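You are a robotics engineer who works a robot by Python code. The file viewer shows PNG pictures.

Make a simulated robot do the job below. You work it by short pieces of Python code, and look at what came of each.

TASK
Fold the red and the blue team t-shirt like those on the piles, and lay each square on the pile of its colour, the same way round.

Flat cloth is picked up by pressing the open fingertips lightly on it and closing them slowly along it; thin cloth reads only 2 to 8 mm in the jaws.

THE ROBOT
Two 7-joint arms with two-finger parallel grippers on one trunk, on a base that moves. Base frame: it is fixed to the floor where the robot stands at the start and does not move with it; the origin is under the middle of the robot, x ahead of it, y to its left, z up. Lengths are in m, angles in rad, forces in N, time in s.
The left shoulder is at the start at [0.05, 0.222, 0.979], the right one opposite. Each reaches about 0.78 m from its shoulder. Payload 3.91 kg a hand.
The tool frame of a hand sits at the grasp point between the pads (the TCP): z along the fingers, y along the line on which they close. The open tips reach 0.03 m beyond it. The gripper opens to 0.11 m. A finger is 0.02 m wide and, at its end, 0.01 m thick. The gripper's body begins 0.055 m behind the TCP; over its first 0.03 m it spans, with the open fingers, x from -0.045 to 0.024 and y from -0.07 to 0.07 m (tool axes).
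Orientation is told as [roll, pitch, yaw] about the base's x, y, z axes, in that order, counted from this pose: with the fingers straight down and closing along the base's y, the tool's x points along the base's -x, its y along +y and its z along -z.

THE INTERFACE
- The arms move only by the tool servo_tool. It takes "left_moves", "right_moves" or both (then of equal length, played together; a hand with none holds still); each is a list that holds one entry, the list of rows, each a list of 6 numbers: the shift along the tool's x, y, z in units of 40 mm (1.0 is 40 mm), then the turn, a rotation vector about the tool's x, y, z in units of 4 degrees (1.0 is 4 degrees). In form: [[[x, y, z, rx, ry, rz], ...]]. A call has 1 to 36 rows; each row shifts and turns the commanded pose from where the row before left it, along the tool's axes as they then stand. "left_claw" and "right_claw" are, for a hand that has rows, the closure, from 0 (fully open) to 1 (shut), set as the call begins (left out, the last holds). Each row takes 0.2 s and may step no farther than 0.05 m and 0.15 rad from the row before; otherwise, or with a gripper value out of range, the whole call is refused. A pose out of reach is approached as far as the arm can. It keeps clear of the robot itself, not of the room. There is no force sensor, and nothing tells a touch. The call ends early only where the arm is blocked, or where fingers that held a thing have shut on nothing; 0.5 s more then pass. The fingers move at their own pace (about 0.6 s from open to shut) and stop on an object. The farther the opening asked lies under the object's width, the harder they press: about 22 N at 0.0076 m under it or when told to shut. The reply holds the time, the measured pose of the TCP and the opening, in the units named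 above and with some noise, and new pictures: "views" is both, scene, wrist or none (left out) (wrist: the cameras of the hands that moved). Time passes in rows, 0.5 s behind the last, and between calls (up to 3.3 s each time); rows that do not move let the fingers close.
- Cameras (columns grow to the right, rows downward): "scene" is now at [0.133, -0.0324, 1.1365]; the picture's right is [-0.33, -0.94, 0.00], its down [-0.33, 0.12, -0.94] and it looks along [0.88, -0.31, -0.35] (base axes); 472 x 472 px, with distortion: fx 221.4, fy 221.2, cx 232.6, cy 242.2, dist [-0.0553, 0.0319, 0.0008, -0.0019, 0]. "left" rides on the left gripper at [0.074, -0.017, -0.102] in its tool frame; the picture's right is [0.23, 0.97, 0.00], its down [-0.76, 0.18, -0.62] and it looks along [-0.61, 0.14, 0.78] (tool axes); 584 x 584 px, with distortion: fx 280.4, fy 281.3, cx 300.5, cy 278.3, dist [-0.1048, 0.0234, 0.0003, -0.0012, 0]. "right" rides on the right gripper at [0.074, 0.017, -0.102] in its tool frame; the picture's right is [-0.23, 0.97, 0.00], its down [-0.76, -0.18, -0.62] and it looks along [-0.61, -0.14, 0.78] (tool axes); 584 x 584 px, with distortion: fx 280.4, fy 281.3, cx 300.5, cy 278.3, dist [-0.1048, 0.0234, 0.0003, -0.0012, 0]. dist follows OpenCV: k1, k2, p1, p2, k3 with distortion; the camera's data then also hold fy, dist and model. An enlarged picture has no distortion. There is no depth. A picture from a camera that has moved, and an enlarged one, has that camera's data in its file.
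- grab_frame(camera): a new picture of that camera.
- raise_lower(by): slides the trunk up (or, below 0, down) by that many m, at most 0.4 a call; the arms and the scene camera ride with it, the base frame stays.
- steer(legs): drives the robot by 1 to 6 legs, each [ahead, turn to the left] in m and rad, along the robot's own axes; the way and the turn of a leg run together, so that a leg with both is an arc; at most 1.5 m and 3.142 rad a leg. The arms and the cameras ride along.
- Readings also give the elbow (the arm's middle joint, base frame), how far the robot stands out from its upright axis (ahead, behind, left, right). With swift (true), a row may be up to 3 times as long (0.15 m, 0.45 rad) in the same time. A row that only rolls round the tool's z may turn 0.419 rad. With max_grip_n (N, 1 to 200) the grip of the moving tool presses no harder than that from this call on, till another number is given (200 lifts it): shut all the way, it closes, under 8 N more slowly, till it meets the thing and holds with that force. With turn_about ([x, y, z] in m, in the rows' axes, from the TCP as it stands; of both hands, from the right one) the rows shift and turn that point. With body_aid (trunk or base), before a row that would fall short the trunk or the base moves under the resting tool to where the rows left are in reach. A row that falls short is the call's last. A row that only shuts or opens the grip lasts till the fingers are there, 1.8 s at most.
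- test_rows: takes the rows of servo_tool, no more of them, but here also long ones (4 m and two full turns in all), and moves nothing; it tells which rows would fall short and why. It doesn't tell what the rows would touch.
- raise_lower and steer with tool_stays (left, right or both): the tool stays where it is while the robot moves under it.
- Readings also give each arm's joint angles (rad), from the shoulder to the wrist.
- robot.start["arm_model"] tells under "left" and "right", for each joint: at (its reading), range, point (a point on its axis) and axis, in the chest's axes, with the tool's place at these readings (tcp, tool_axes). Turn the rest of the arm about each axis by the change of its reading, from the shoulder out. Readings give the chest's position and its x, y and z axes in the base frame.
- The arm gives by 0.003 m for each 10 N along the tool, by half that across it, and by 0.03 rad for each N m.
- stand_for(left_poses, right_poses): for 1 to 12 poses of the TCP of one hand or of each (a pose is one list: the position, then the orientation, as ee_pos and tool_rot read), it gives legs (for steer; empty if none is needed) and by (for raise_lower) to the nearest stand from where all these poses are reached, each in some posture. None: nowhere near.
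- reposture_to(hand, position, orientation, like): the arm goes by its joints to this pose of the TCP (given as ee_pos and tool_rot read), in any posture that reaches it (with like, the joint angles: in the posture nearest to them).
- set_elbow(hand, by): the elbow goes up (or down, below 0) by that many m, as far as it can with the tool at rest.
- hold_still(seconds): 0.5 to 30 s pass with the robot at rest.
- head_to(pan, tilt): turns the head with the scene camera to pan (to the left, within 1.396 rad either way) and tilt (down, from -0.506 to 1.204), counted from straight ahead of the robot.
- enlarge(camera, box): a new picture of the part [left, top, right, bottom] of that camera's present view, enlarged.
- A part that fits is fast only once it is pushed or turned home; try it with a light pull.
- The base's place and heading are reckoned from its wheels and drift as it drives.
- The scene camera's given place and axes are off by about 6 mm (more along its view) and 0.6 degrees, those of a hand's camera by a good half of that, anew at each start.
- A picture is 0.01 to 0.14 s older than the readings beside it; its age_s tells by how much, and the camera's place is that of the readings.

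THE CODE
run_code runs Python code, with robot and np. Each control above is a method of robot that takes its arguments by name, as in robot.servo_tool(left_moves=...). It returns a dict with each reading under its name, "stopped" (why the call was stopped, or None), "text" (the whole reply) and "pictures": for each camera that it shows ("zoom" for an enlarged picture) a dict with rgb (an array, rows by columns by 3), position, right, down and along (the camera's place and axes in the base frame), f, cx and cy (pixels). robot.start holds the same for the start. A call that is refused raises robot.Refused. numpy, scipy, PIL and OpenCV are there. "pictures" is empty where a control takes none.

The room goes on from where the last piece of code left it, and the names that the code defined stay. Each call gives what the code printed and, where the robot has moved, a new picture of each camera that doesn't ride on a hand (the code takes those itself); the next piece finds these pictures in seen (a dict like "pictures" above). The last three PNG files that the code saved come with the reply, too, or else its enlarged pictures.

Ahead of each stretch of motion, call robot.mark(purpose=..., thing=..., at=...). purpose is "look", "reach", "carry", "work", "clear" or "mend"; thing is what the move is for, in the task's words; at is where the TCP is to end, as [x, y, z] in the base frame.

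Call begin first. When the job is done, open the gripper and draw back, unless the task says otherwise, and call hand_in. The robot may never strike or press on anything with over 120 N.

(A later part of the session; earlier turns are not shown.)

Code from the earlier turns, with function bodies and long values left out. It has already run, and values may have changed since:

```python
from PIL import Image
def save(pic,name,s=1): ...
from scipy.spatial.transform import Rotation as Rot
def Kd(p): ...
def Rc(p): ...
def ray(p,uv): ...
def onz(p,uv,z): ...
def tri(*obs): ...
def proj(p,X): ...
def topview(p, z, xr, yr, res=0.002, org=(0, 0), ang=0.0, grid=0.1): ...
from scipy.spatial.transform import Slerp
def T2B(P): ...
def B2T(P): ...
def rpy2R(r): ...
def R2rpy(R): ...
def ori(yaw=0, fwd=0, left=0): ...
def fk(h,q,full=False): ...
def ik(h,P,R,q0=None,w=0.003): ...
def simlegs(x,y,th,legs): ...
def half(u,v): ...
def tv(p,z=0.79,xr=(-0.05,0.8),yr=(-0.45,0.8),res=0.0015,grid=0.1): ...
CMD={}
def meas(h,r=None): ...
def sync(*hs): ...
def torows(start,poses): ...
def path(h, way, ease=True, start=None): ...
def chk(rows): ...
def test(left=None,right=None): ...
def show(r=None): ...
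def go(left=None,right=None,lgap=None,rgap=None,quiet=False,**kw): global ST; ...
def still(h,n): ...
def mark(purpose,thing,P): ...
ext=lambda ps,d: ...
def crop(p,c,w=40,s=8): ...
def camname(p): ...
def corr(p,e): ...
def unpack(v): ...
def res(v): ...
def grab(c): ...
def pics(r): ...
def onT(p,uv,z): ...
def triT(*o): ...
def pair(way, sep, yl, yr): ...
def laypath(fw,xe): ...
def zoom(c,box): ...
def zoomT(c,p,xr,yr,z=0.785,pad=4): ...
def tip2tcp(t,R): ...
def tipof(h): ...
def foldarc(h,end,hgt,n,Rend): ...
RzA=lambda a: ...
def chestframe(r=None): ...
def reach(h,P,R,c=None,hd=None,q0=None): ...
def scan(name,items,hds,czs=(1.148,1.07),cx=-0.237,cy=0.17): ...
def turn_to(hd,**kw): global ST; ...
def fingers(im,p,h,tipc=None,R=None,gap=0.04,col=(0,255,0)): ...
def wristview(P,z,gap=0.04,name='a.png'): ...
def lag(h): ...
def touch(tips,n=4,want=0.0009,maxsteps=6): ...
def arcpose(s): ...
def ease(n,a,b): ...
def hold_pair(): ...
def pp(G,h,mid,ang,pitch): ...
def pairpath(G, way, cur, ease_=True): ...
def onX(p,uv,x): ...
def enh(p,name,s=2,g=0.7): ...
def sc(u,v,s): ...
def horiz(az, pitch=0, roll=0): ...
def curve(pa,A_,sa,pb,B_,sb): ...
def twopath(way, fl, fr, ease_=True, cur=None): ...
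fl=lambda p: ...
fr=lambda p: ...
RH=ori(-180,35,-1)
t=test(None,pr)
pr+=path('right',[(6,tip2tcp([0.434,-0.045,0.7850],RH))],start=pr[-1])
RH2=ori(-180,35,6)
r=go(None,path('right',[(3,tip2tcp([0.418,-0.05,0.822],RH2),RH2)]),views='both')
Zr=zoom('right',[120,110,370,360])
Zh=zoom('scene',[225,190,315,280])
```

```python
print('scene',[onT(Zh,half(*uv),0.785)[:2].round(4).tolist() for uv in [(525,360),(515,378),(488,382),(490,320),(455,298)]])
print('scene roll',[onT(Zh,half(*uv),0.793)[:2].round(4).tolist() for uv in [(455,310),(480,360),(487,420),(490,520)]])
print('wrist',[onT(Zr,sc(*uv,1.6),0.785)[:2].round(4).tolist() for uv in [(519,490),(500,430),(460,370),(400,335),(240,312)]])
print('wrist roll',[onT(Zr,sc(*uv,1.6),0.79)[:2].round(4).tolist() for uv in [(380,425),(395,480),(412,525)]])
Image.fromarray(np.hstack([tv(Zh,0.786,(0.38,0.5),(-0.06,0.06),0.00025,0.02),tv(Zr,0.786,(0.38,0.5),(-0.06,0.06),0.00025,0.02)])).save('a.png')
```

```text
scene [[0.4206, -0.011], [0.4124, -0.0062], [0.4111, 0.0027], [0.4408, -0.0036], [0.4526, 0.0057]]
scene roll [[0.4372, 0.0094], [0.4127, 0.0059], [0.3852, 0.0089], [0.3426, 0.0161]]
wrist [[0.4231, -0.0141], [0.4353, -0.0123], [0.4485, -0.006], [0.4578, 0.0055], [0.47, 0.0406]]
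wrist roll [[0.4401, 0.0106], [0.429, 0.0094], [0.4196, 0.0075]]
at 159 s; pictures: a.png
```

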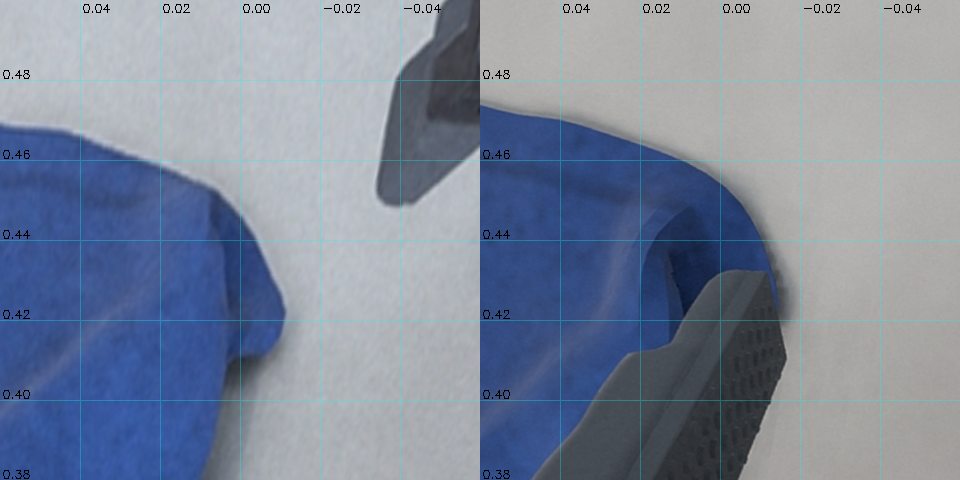

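```python
RH=ori(-180,35,2)
pr=path('right',[(3,tip2tcp([0.429,-0.026,0.7955],RH),RH),(2,tip2tcp([0.429,-0.009,0.793],RH))])
pr+=[(tip2tcp([0.429,-0.008,0.7857],RH),RH)]
r=go(None,pr,views='wrist');P=pics(r)
Zr=zoom('right',[120,110,370,360]);enh(Zr,'a.png',1.6)
```

```text
left T [0.0474 0.2991 0.8304] err mm [-0.3  0.1  0.2] rot err 0.006 gap 0.0024 q [1.538, 0.654, -2.262, 2.485, -2.505, 1.361, 0.557]
right T [ 0.412  -0.0095  0.811 ] err mm [ 0.2 -0.5  0.7] rot err 0.005 gap 0.0403 q [1.208, 0.332, -1.539, 0.951, -2.211, 0.801, 0.792]
t 160.2 stopped None chest [-0.2371  0.1702  1.1486] hd -0.07
at 160 s; pictures: scene, a.png
```

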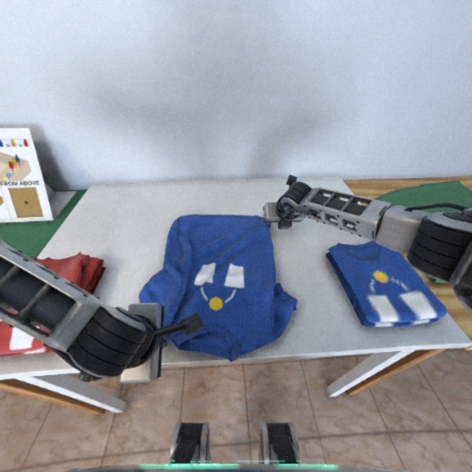

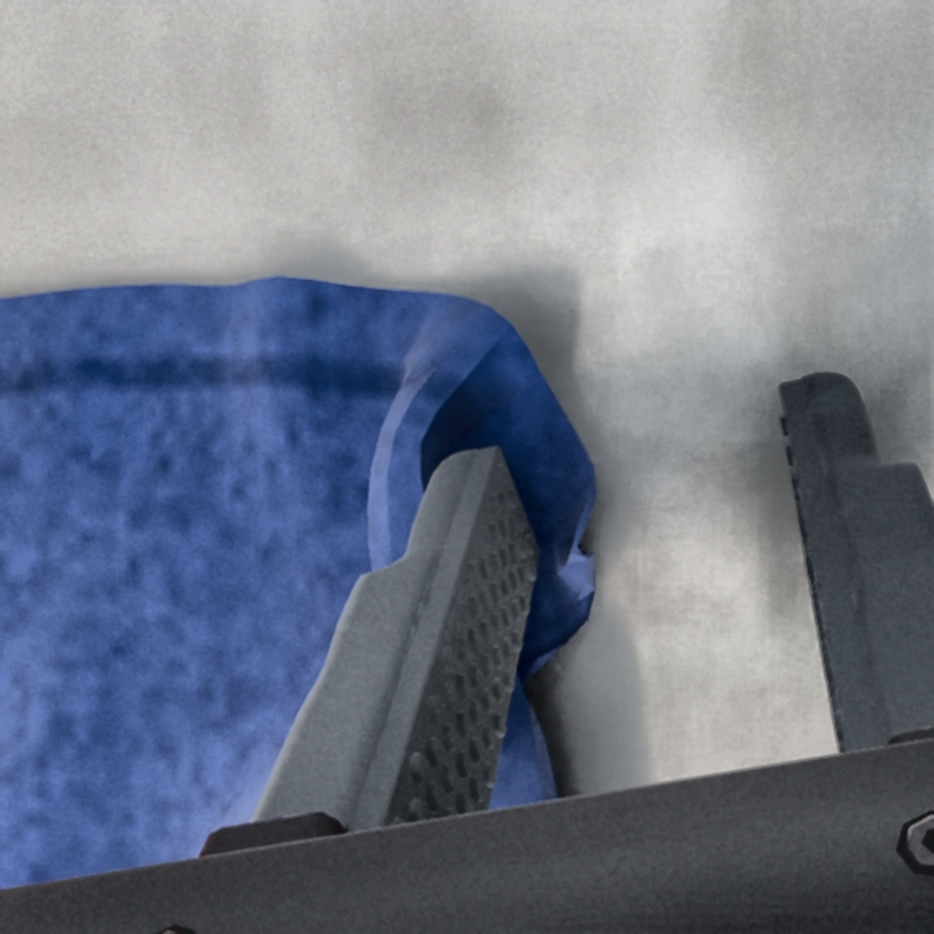

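```python
r=go(None,[(CMD['right'][0]-[0,0,0.0004],RH)]*12,rgap=0,max_grip_n=7,views='wrist');P=pics(r)
Zr=zoom('right',[160,110,410,360]);enh(Zr,'a.png',1.6)
```

```text
left T [0.0474 0.2992 0.8303] err mm [-0.4  0.2  0.1] rot err 0.006 gap 0.0024 q [1.538, 0.654, -2.262, 2.485, -2.505, 1.361, 0.557]
right T [ 0.4123 -0.0085  0.8116] err mm [0.6 0.5 1.7] rot err 0.005 gap 0.0022 q [1.208, 0.33, -1.538, 0.955, -2.218, 0.799, 0.799]
t 165.1 stopped None chest [-0.2372  0.1703  1.1485] hd -0.07
at 165 s; pictures: scene, a.png
```

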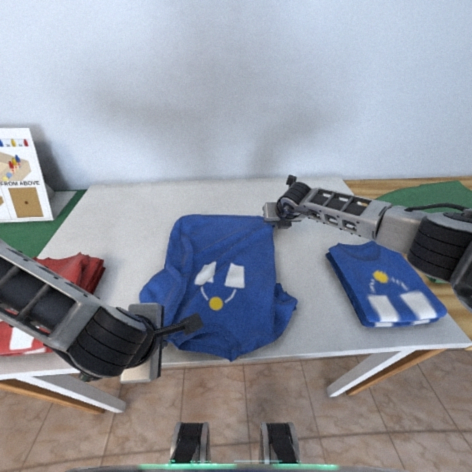

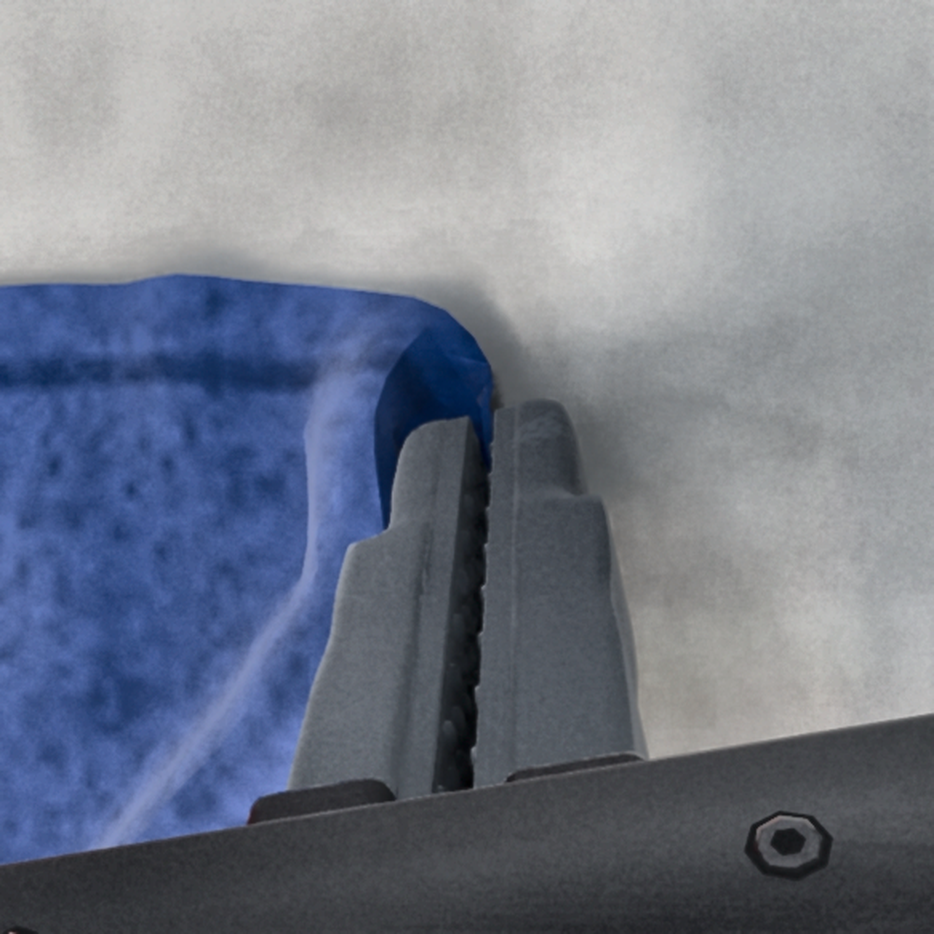

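```python
Zs=zoom('scene',[165,270,305,380]);enh(Zs,'a.png',2)
Image.fromarray(tv(Zs,0.786,(-0.01,0.28),(-0.02,0.33),0.0004,0.02)).save('b.png')
for yaw,fw in ((172,0),(172,-15),(172,10)):
    R=ori(yaw,fw);print(yaw,fw,reach('left',tip2tcp([0.053,0.113,0.783],R),R)[:3])
```

```text
172 0 (array([ 1.2104,  0.1491, -1.7386,  1.8498, -1.9759,  1.4665,  1.6809]), np.float64(4.164767636148792e-05), np.float64(0.0003395023796697028))
172 -15 (array([ 1.243 ,  0.1573, -1.7283,  1.6688, -1.6524,  1.3927,  1.4493]), np.float64(4.474706704898021e-05), np.float64(0.0003479232792410857))
172 10 (array([ 1.1327,  0.1297, -1.733 ,  1.937 , -2.2176,  1.594 ,  1.7818]), np.float64(4.3598817570159e-05), np.float64(0.0003690881626468063))
at 165 s; pictures: a.png, b.png
```

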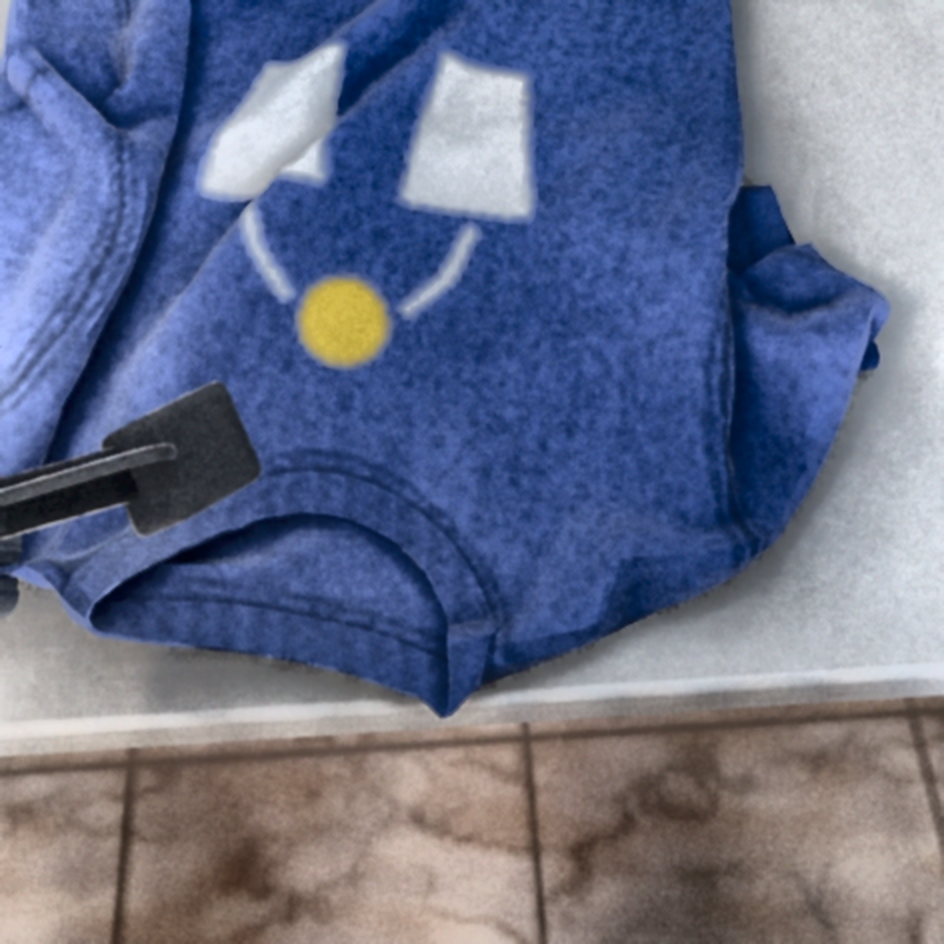

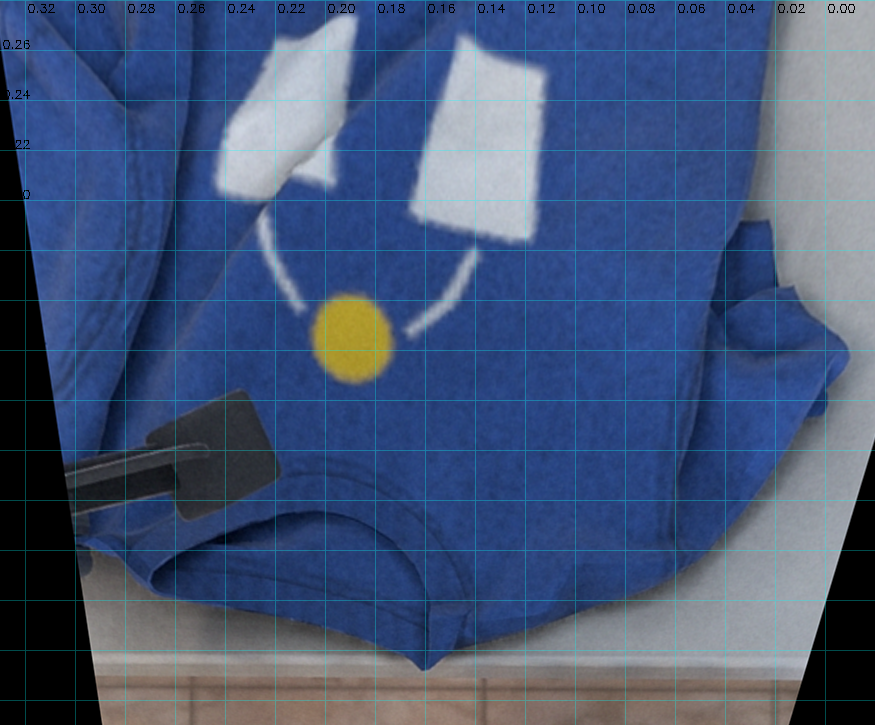

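```python
tl=tipof('left');Rl0=CMD['left'][1];Rl1=ori(92,10,0);RS=ori(168,0,0)
ts_=np.array([0.054,0.110,0.825])
pl=path('left',[(2,tip2tcp(tl+[-0.004,0,0.002],Rl0),Rl0),(2,tip2tcp(tl+[-0.012,0,0.03],Rl1),Rl1),(1,tip2tcp(tl+[-0.005,-0.005,0.062],Rl1),Rl1)],ease=False)
pl2=path('left',[(6,[0.06,0.2,0.90],ori(135,3)),(6,tip2tcp(ts_,RS),RS)],start=pl[-1])
t=test(pl+pl2+[(tip2tcp(ts_-[0,0,0.043],RS),RS)],None)
if 'every row' in t['text']:
    mark('reach','blue team t-shirt',[0.054,0.11,0.812])
    r=go(pl+pl2,None,lgap=0.05,views='both',max_grip_n=22);P=pics(r)
    im=fingers(P['left']['rgb'].copy(),P['left'],'left',np.array([0.054,0.110,0.785]),RS,0.05)
    Image.fromarray(im[:420,40:540]).resize((1000,840),Image.LANCZOS).save('a.png')
    Image.fromarray(tv(P['left'],0.786,(-0.01,0.22),(0.0,0.28),0.0003,0.02)).save('b.png')
```

```text
left 18 (np.float64(0.043), np.float64(0.138))
every row is in reach
left T [0.0534 0.1098 0.8547] err mm [-0.6 -0.2 -0.3] rot err 0.006 gap 0.0504 q [1.487, 0.099, -1.852, 1.895, -1.742, 1.332, 1.686]
right T [ 0.4125 -0.0087  0.8117] err mm [0.7 0.3 1.8] rot err 0.005 gap 0.0022 q [1.223, 0.33, -1.573, 0.955, -2.199, 0.787, 0.812]
t 168.9 stopped None chest [-0.2373  0.1703  1.1483] hd -0.07
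at 169 s; pictures: scene, a.png, b.png
```

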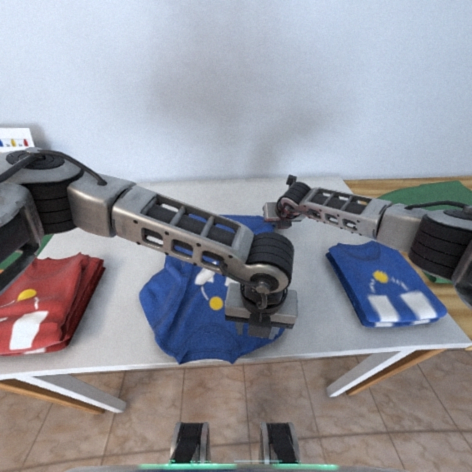

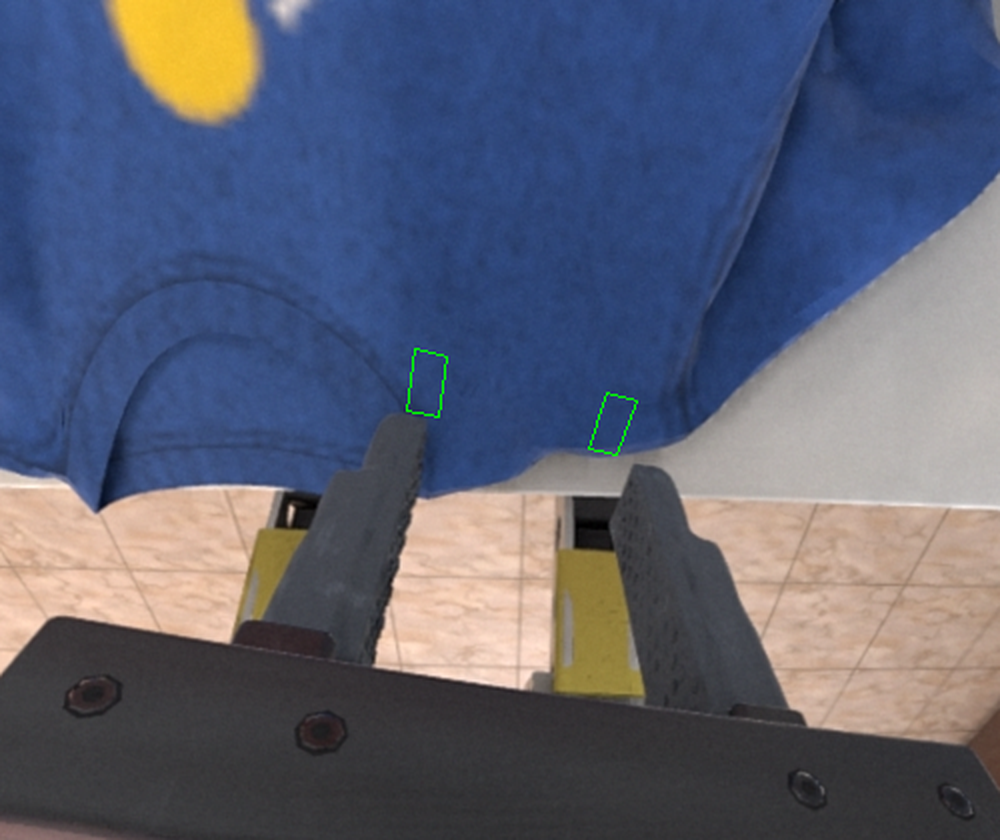

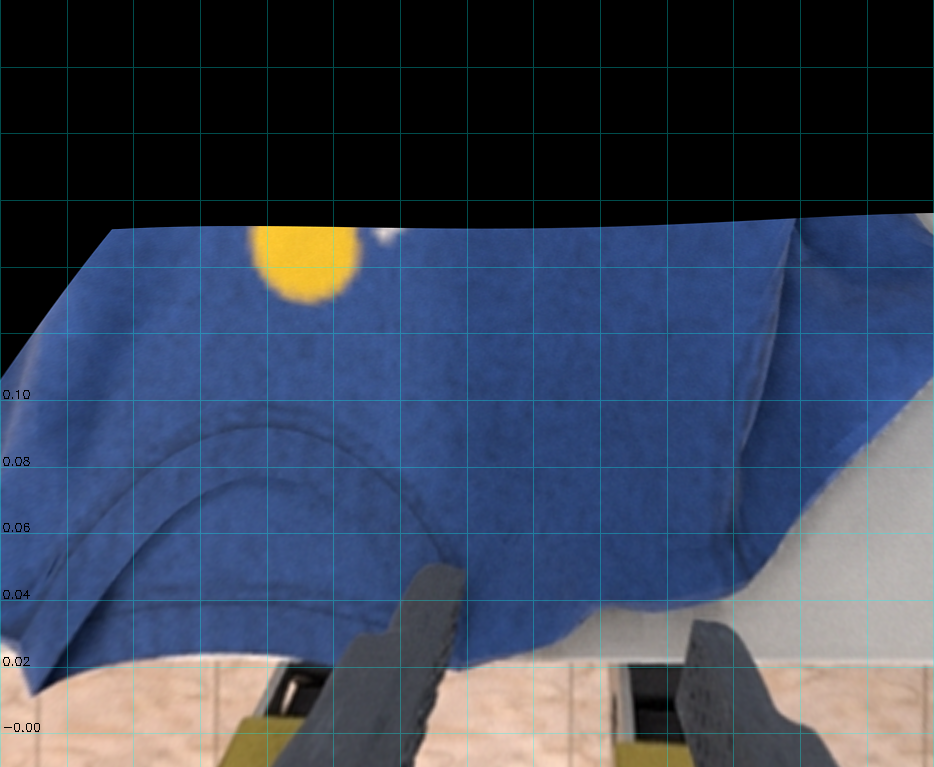

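```python
r=touch({'left':[0.053,0.109,0.7817]},n=3,want=0.0007)
mark('work','blue team t-shirt',CMD['left'][0])
r=go(still('left',14),None,lgap=0,max_grip_n=7,views='wrist');P=pics(r)
enh(P['left'],'a.png',1.5)
```

```text
{'left': (np.float64(0.7817), np.float64(0.6))}
{'left': (np.float64(0.7807), np.float64(1.2))}
left T [0.0523 0.1089 0.812 ] err mm [-0.7 -0.1  1.3] rot err 0.006 gap 0.0046 q [1.405, 0.082, -1.923, 1.84, -1.843, 1.271, 1.684]
right T [ 0.4124 -0.0087  0.8117] err mm [0.6 0.3 1.8] rot err 0.005 gap 0.0022 q [1.223, 0.33, -1.573, 0.953, -2.199, 0.787, 0.812]
t 176.8 stopped None chest [-0.2374  0.1703  1.1483] hd -0.07
at 177 s; pictures: scene, a.png
```

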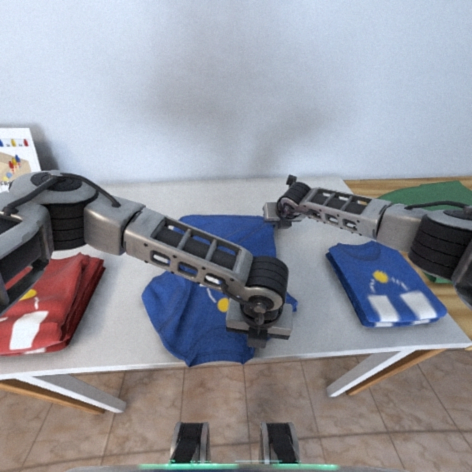

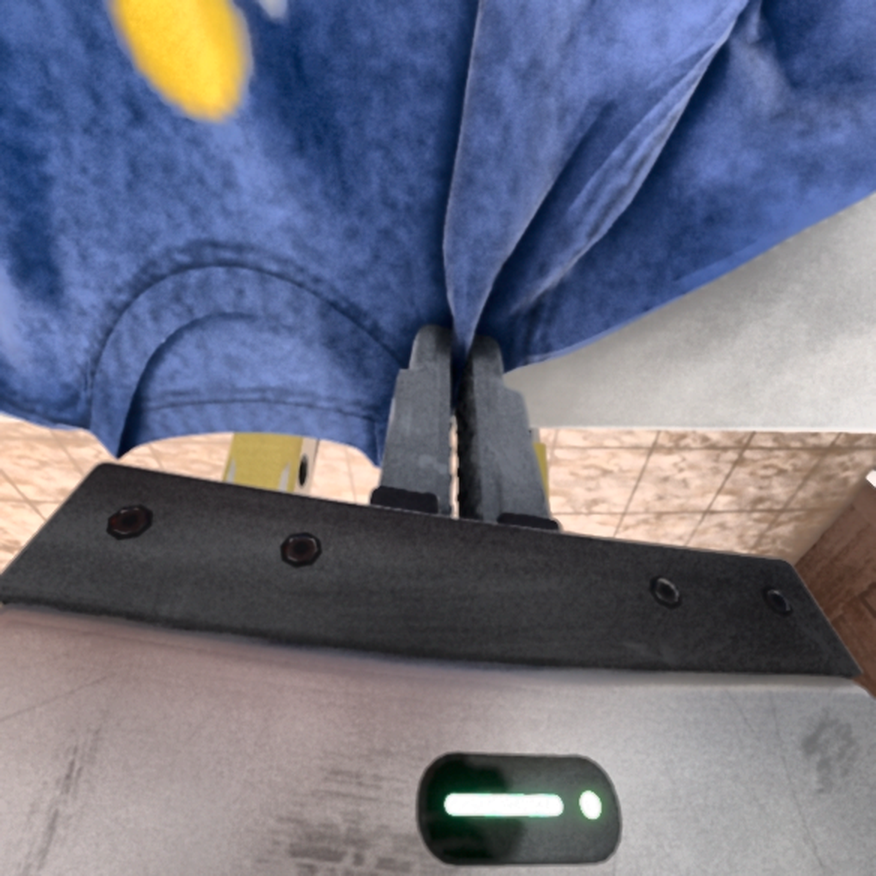

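```python
tl,tr=tipof('left'),tipof('right');d=tr-tl;print(np.degrees(np.arctan2(d[1],d[0])),np.linalg.norm(d))
RLe=ori(90,38,0);RRe=ori(-270,35,35)
sL=Slerp([0,1],Rot.from_matrix([CMD['left'][1],RLe]));sR=Slerp([0,1],Rot.from_matrix([CMD['right'][1],RRe]))
# params: mid X, mid Y, z, azimuth of left->right line, separation, turn share
def ends(p):
    e=np.array([np.cos(np.radians(p[3])),np.sin(np.radians(p[3])),0])*p[4]/2;m=np.array(p[:3]);return m-e,m+e
fl=lambda p:(ends(p)[0],sL(np.clip(p[5],0,1)).as_matrix());fr=lambda p:(ends(p)[1],sR(np.clip(p[5],0,1)).as_matrix())
m=(tl+tr)/2;cur=[m[0],m[1],m[2],np.degrees(np.arctan2(d[1],d[0])),np.linalg.norm(d[:2]),0]
way=[(5,[0.235,0.065,0.89,-22,0.405,0.05]),(7,[0.25,0.11,1.06,-42,0.42,0.35]),(8,[0.33,0.16,1.17,-75,0.43,0.8]),(6,[0.41,0.175,1.19,-90,0.432,1.0])]
pl,pr=twopath(way,fl,fr,cur=cur)
t=test(pl,pr)
if 'every row' in t['text']:
    mark('work','blue team t-shirt',pl[-1][0])
    r=go(pl,pr,views='both',max_grip_n=22);P=pics(r)
    enh(zoom('scene',[90,10,420,340]),'a.png',2)
    Image.fromarray(np.hstack([P['left']['rgb'],P['right']['rgb']])).save('c.png')
```

```text
-17.284585761592353 0.3938098018079286
left 26 (np.float64(0.034), np.float64(0.096))
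right 26 (np.float64(0.028), np.float64(0.116))
every row is in reach
left T [0.3908 0.3901 1.2143] err mm [-0.8 -0.9  0.7] rot err 0.006 gap 0.0038 q [2.007, 0.686, -1.545, 1.272, -1.744, 1.435, -0.915]
right T [ 0.3943 -0.0581  1.2084] err mm [ 0.4 -1.  -1.1] rot err 0.003 gap 0.0019 q [1.672, 0.546, -1.005, 0.967, -1.501, 1.34, 1.927]
t 182.5 stopped None chest [-0.2367  0.1701  1.149 ] hd -0.07
at 183 s; pictures: scene, a.png, c.png
```

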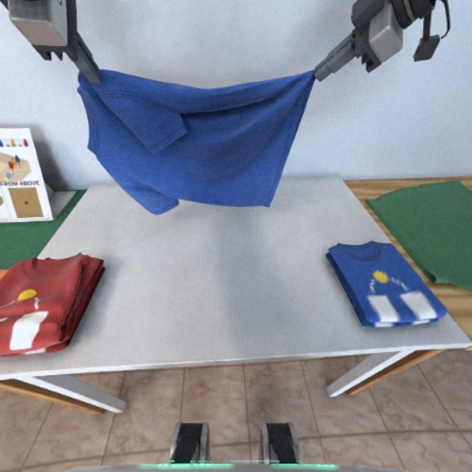

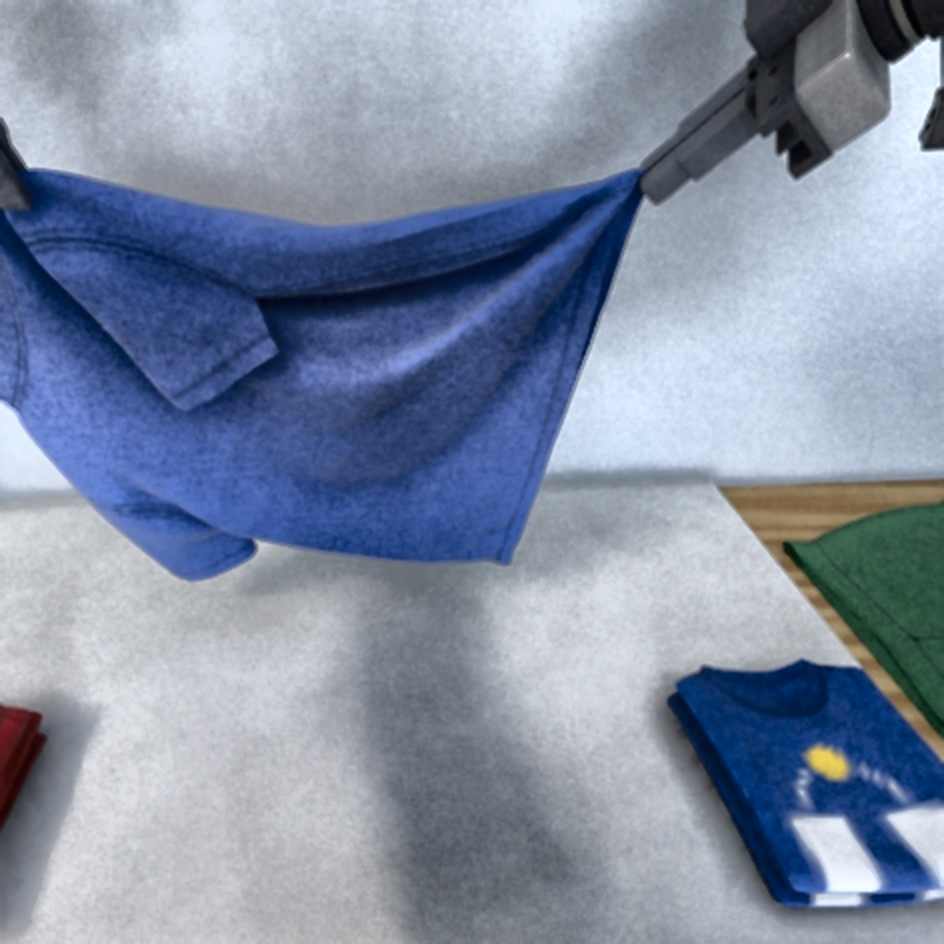

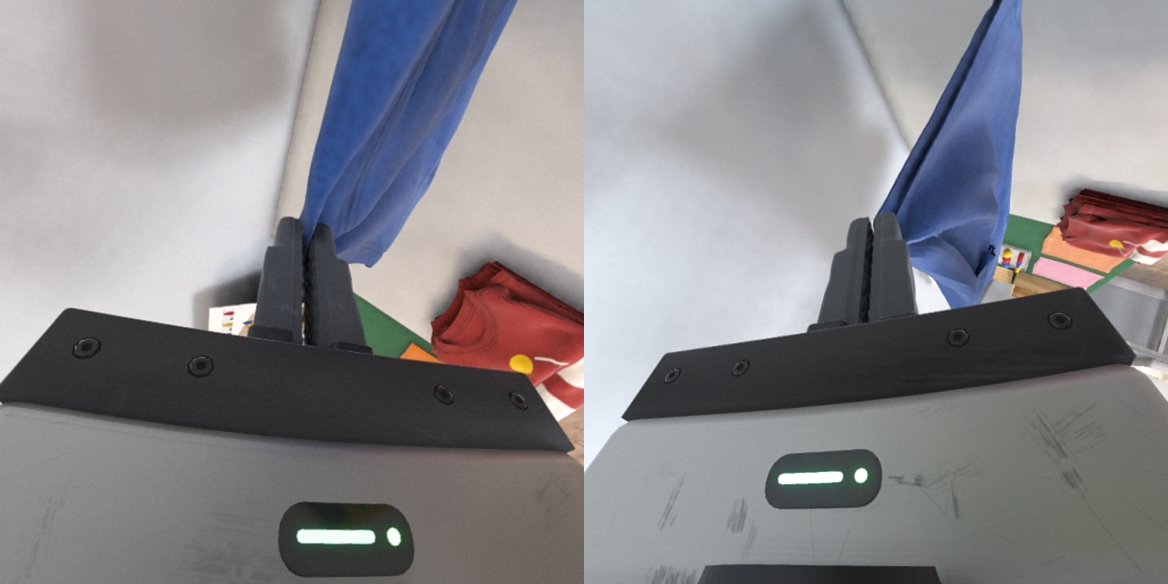

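```python
# params: left X,z ; right X,z,Y ; fwd lean ; right side lean
fl=lambda p:([p[0],0.391,p[1]],ori(90,p[5],0));fr=lambda p:([p[2],p[4],p[3]],ori(-270,p[5]-3,p[6]))
cur=[0.41,1.19,0.41,1.19,-0.041,38,35]
way=[(4,[0.44,1.17,0.435,1.185,-0.051,45,35]),(3,[0.415,1.125,0.405,1.14,-0.052,40,33]),(4,[0.33,1.04,0.31,1.05,-0.052,30,30]),(5,[0.21,0.92,0.18,0.915,-0.052,18,27]),(4,[0.135,0.84,0.088,0.82,-0.051,12,25]),(2,[0.125,0.815,0.068,0.795,-0.05,10,25])]
pl,pr=twopath(way,fl,fr,cur=cur)
t=test(pl,pr)
if 'every row' in t['text']:
    mark('work','blue team t-shirt',pr[-1][0])
    r=go(pl,pr,views='both');P=pics(r)
    Z=zoom('scene',[110,160,340,390]);enh(Z,'a.png',2)
    Image.fromarray(tv(Z,0.785,(-0.02,0.58),(-0.14,0.5),0.0007,0.05)).save('b.png')
    Image.fromarray(np.hstack([P['left']['rgb'],P['right']['rgb']])).save('c.png')
```

```text
left 22 (np.float64(0.036), np.float64(0.049))
right 22 (np.float64(0.039), np.float64(0.05))
every row is in reach
left T [0.1193 0.3918 0.8456] err mm [-0.5  0.8  1.1] rot err 0.006 gap 0.0038 q [1.422, 1.159, -1.874, 2.274, -2.086, 1.236, -0.272]
right T [ 0.0641 -0.0617  0.8215] err mm [-0.3  0.9 -0.5] rot err 0.003 gap 0.0019 q [0.81, 1.3, -1.346, 2.199, -1.806, 0.874, 2.335]
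t 190.5 stopped None chest [-0.2369  0.1702  1.1474] hd -0.07
at 191 s; pictures: scene, a.png, b.png, c.png
```

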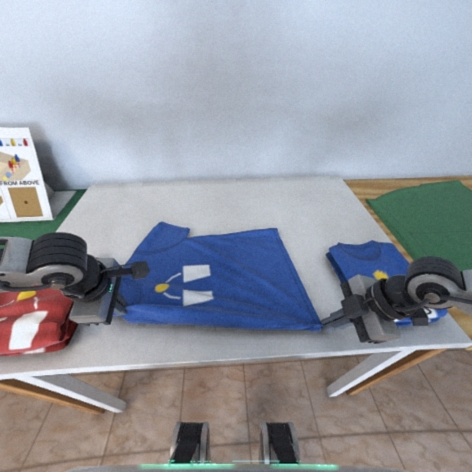

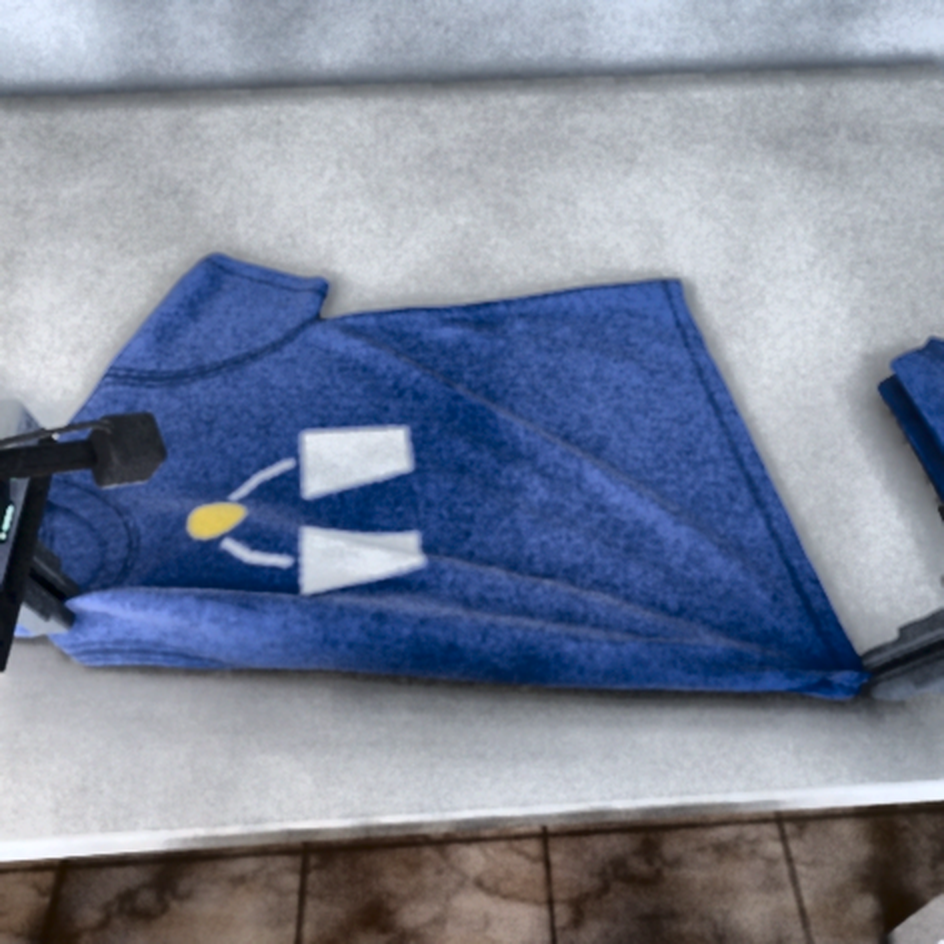

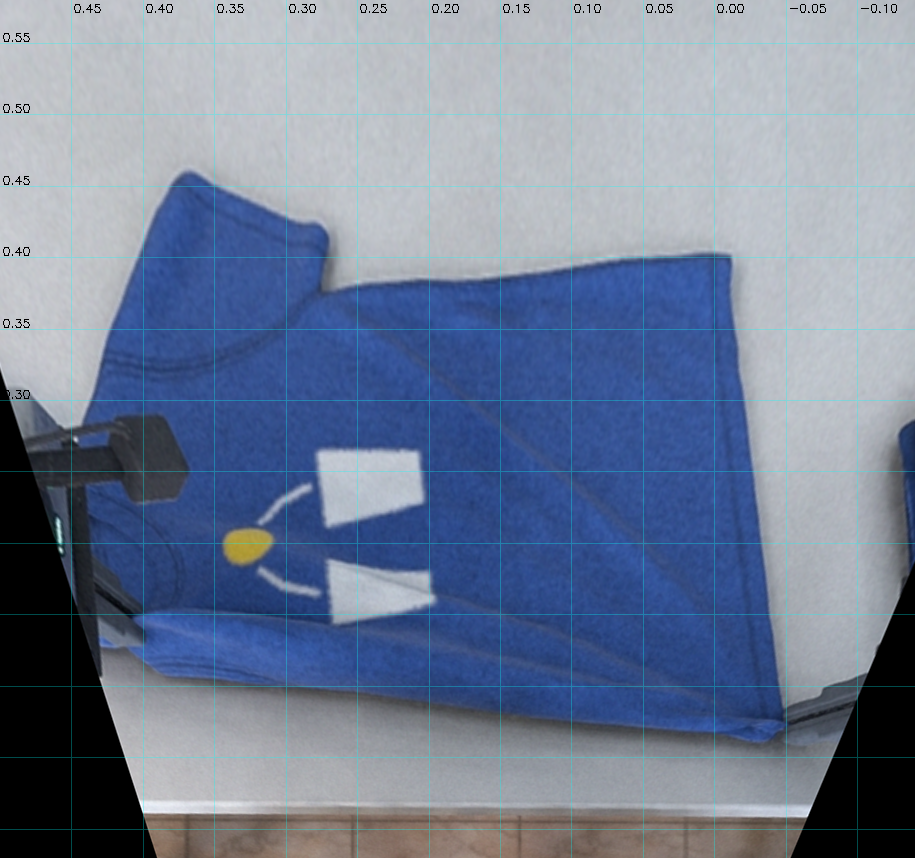

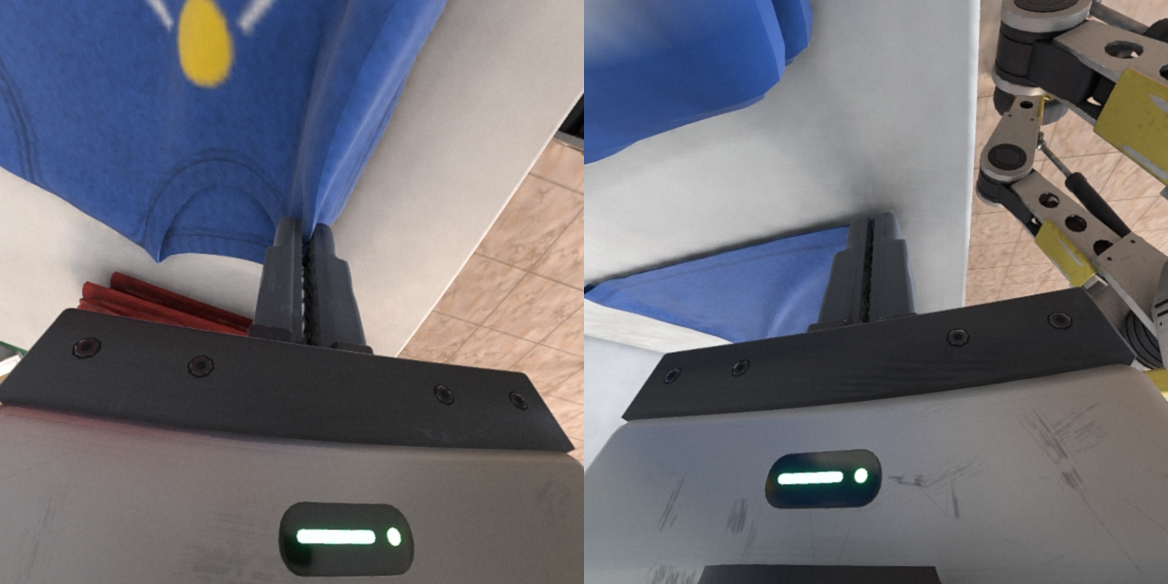

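```python
tr=tipof('right');Rr0=CMD['right'][1];RG=ori(-264,0,0);Rm=Slerp([0,1],Rot.from_matrix([Rr0,RG]))(0.3).as_matrix()
tg=np.array([0.125,-0.026,0.815])
mark('reach','blue team t-shirt',[0.125,-0.026,0.812])
pr=path('right',[(2,tip2tcp(tr+[-0.003,-0.002,0.002],Rr0),Rr0),(2,tip2tcp(tr+[0.0,-0.01,0.03],Rm),Rm),(5,tip2tcp(tg,RG),RG)],ease=False)
t=test(None,pr)
if 'every row' in t['text']:
    r=go(None,pr,rgap=0.05,views='both');P=pics(r)
    im=fingers(P['right']['rgb'].copy(),P['right'],'right',np.array([0.125,-0.026,0.784]),RG,0.05)
    Image.fromarray(im[:420,40:540]).resize((1000,840),Image.LANCZOS).save('a.png')
    Z=zoom('scene',[200,200,360,360])
    Image.fromarray(tv(Z,0.784,(0.02,0.44),(-0.1,0.2),0.0005,0.02)).save('b.png')
```

```text
right 9 (np.float64(0.024), np.float64(0.07))
every row is in reach
left T [0.1194 0.3915 0.8457] err mm [-0.4  0.5  1.2] rot err 0.008 gap 0.0038 q [1.422, 1.159, -1.874, 2.272, -2.087, 1.236, -0.272]
right T [ 0.1253 -0.026   0.8443] err mm [ 0.3  0.  -0.7] rot err 0.006 gap 0.0497 q [1.098, 0.822, -1.407, 2.007, -1.936, 1.541, 2.566]
t 193.1 stopped None chest [-0.237   0.1701  1.1478] hd -0.07
at 193 s; pictures: scene, a.png, b.png
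```

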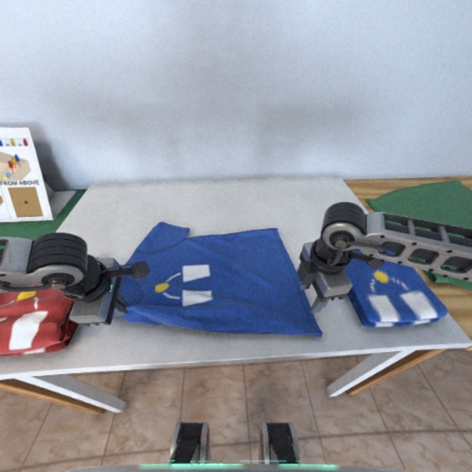

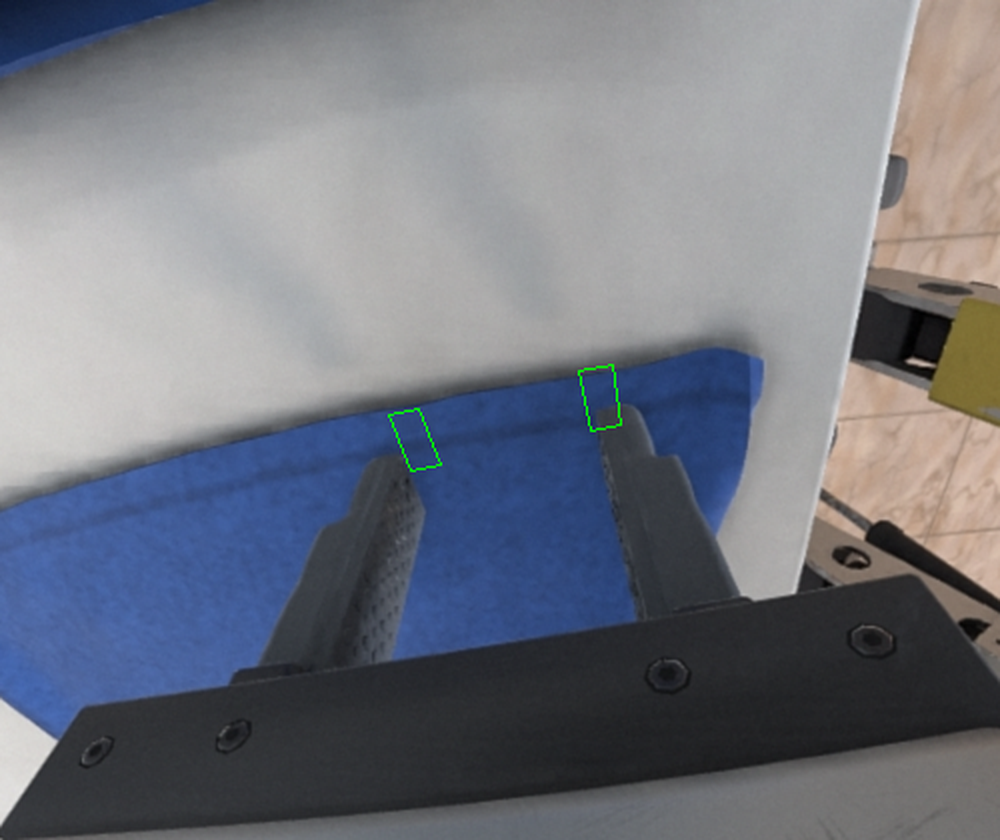

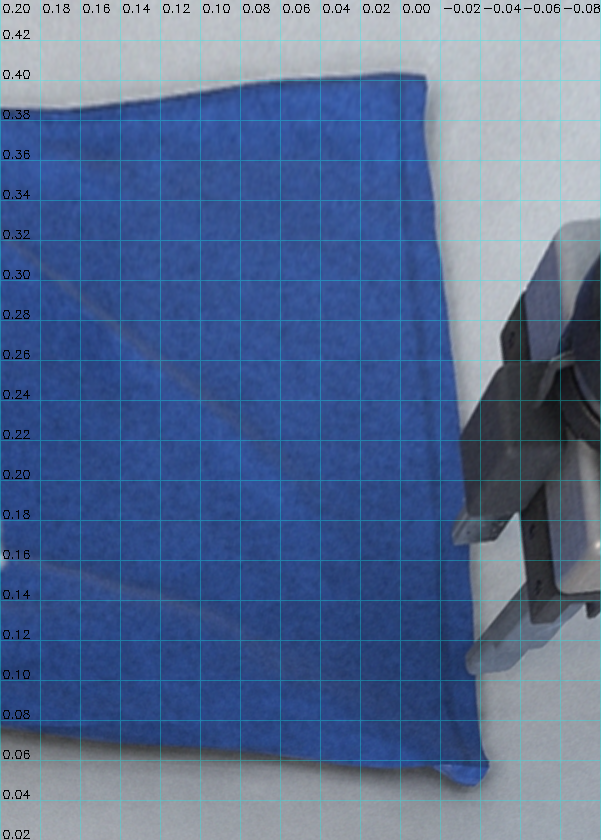

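```python
r=touch({'right':[0.129,-0.021,0.7812]},n=3,want=0.0007)
mark('work','blue team t-shirt',CMD['right'][0])
r=go(None,still('right',14),rgap=0,max_grip_n=7,views='both');P=pics(r)
enh(P['right'],'a.png',1.5)
```

```text
{'right': (np.float64(0.7812), np.float64(1.0))}
left T [0.1192 0.3918 0.8457] err mm [-0.6  0.8  1.2] rot err 0.008 gap 0.0038 q [1.422, 1.159, -1.874, 2.272, -2.087, 1.236, -0.272]
right T [ 0.1294 -0.0205  0.8122] err mm [0.4 0.5 1. ] rot err 0.004 gap 0.0043 q [1.04, 0.785, -1.435, 1.941, -2.005, 1.48, 2.55]
t 200.4 stopped None chest [-0.2372  0.1703  1.1478] hd -0.07
at 200 s; pictures: scene, a.png
```

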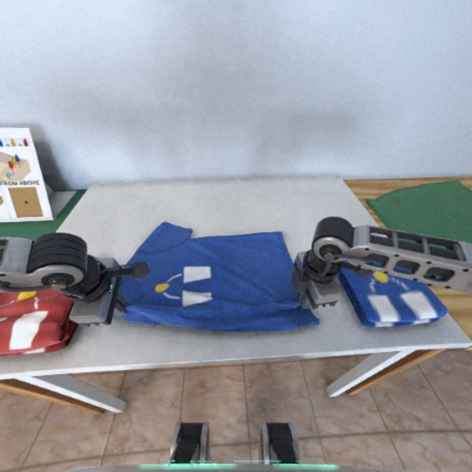

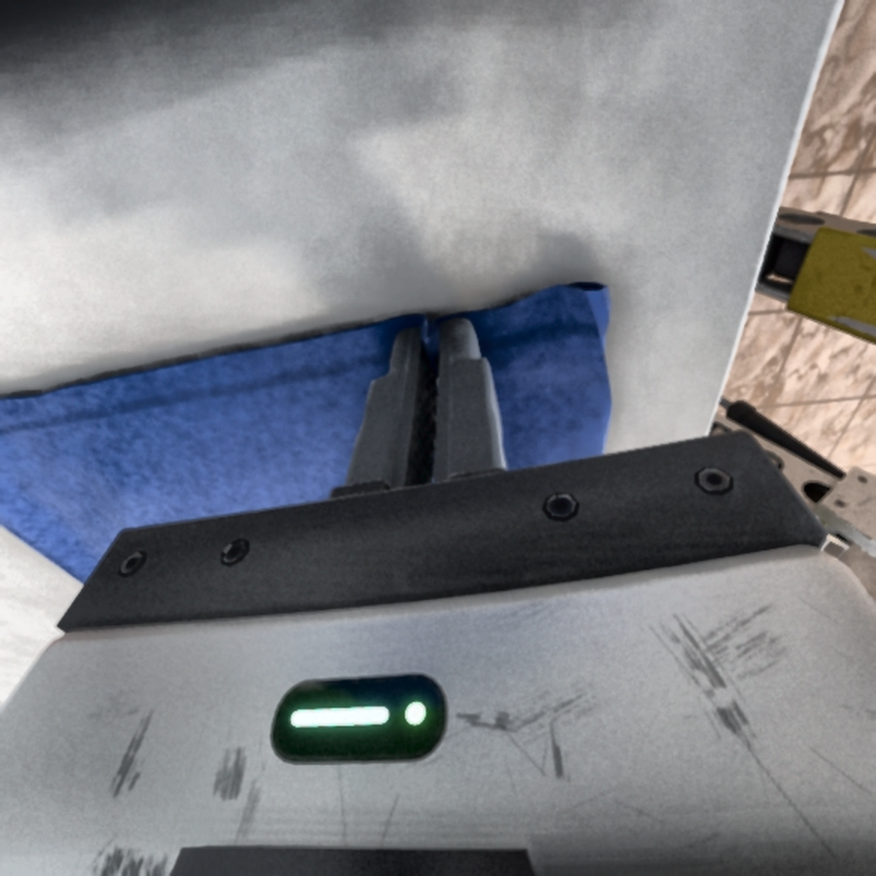

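```python
tl,tr=tipof('left'),tipof('right');print(tl,tr)
def ends(p):
    e=RzA(p[3])@np.array([0,p[4]/2,0]);m=np.array(p[:3]);return m+e+[0,0,p[5]],m-e-[0,0,p[5]]
# params: mid X,Y,z, angle, separation, half height difference, left fwd lean, right yaw offset, right fwd lean
fl=lambda p:(ends(p)[0],RzA(p[3])@ori(90,p[6]));fr=lambda p:(ends(p)[1],RzA(p[3])@ori(-270+p[7],p[8]))
m=(tl+tr)/2;cur=[m[0],m[1],m[2],0.55,0.412,(tl[2]-tr[2])/2,10,5.5,0]
way=[(4,[0.125,0.186,0.88,0,0.425,0,5,8,0]),(6,[0.09,0.19,1.03,-4,0.432,0,0,12,0]),(8,[0.005,0.193,1.16,-10,0.435,0,0,18,0])]
pl,pr=twopath(way,fl,fr,cur=cur)
t=test(pl,pr)
if 'every row' in t['text']:
    mark('work','blue team t-shirt',pl[-1][0])
    r=go(pl,pr,max_grip_n=22,views='both');P=pics(r)
    enh(P['scene'],'a.png',2)
    Image.fromarray(np.hstack([P['left']['rgb'],P['right']['rgb']])).save('c.png')
```

```text
[0.125 0.391 0.815] [ 0.129  -0.021   0.7812]
left 18 (np.float64(0.029), np.float64(0.025))
right 18 (np.float64(0.03), np.float64(0.01))
every row is in reach
left T [0.0426 0.407  1.1909] err mm [-0.2 -0.2  0.9] rot err 0.006 gap 0.0038 q [2.339, 1.141, -1.497, 2.133, -0.831, 2.012, -0.499]
right T [-0.0324 -0.0214  1.1895] err mm [ 0.4 -0.2 -0.5] rot err 0.005 gap 0.0038 q [2.534, 0.941, -1.587, 2.248, -0.637, 1.773, 2.77]
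t 204.5 stopped None chest [-0.2367  0.1701  1.1473] hd -0.07
at 205 s; pictures: scene, a.png, c.png
```

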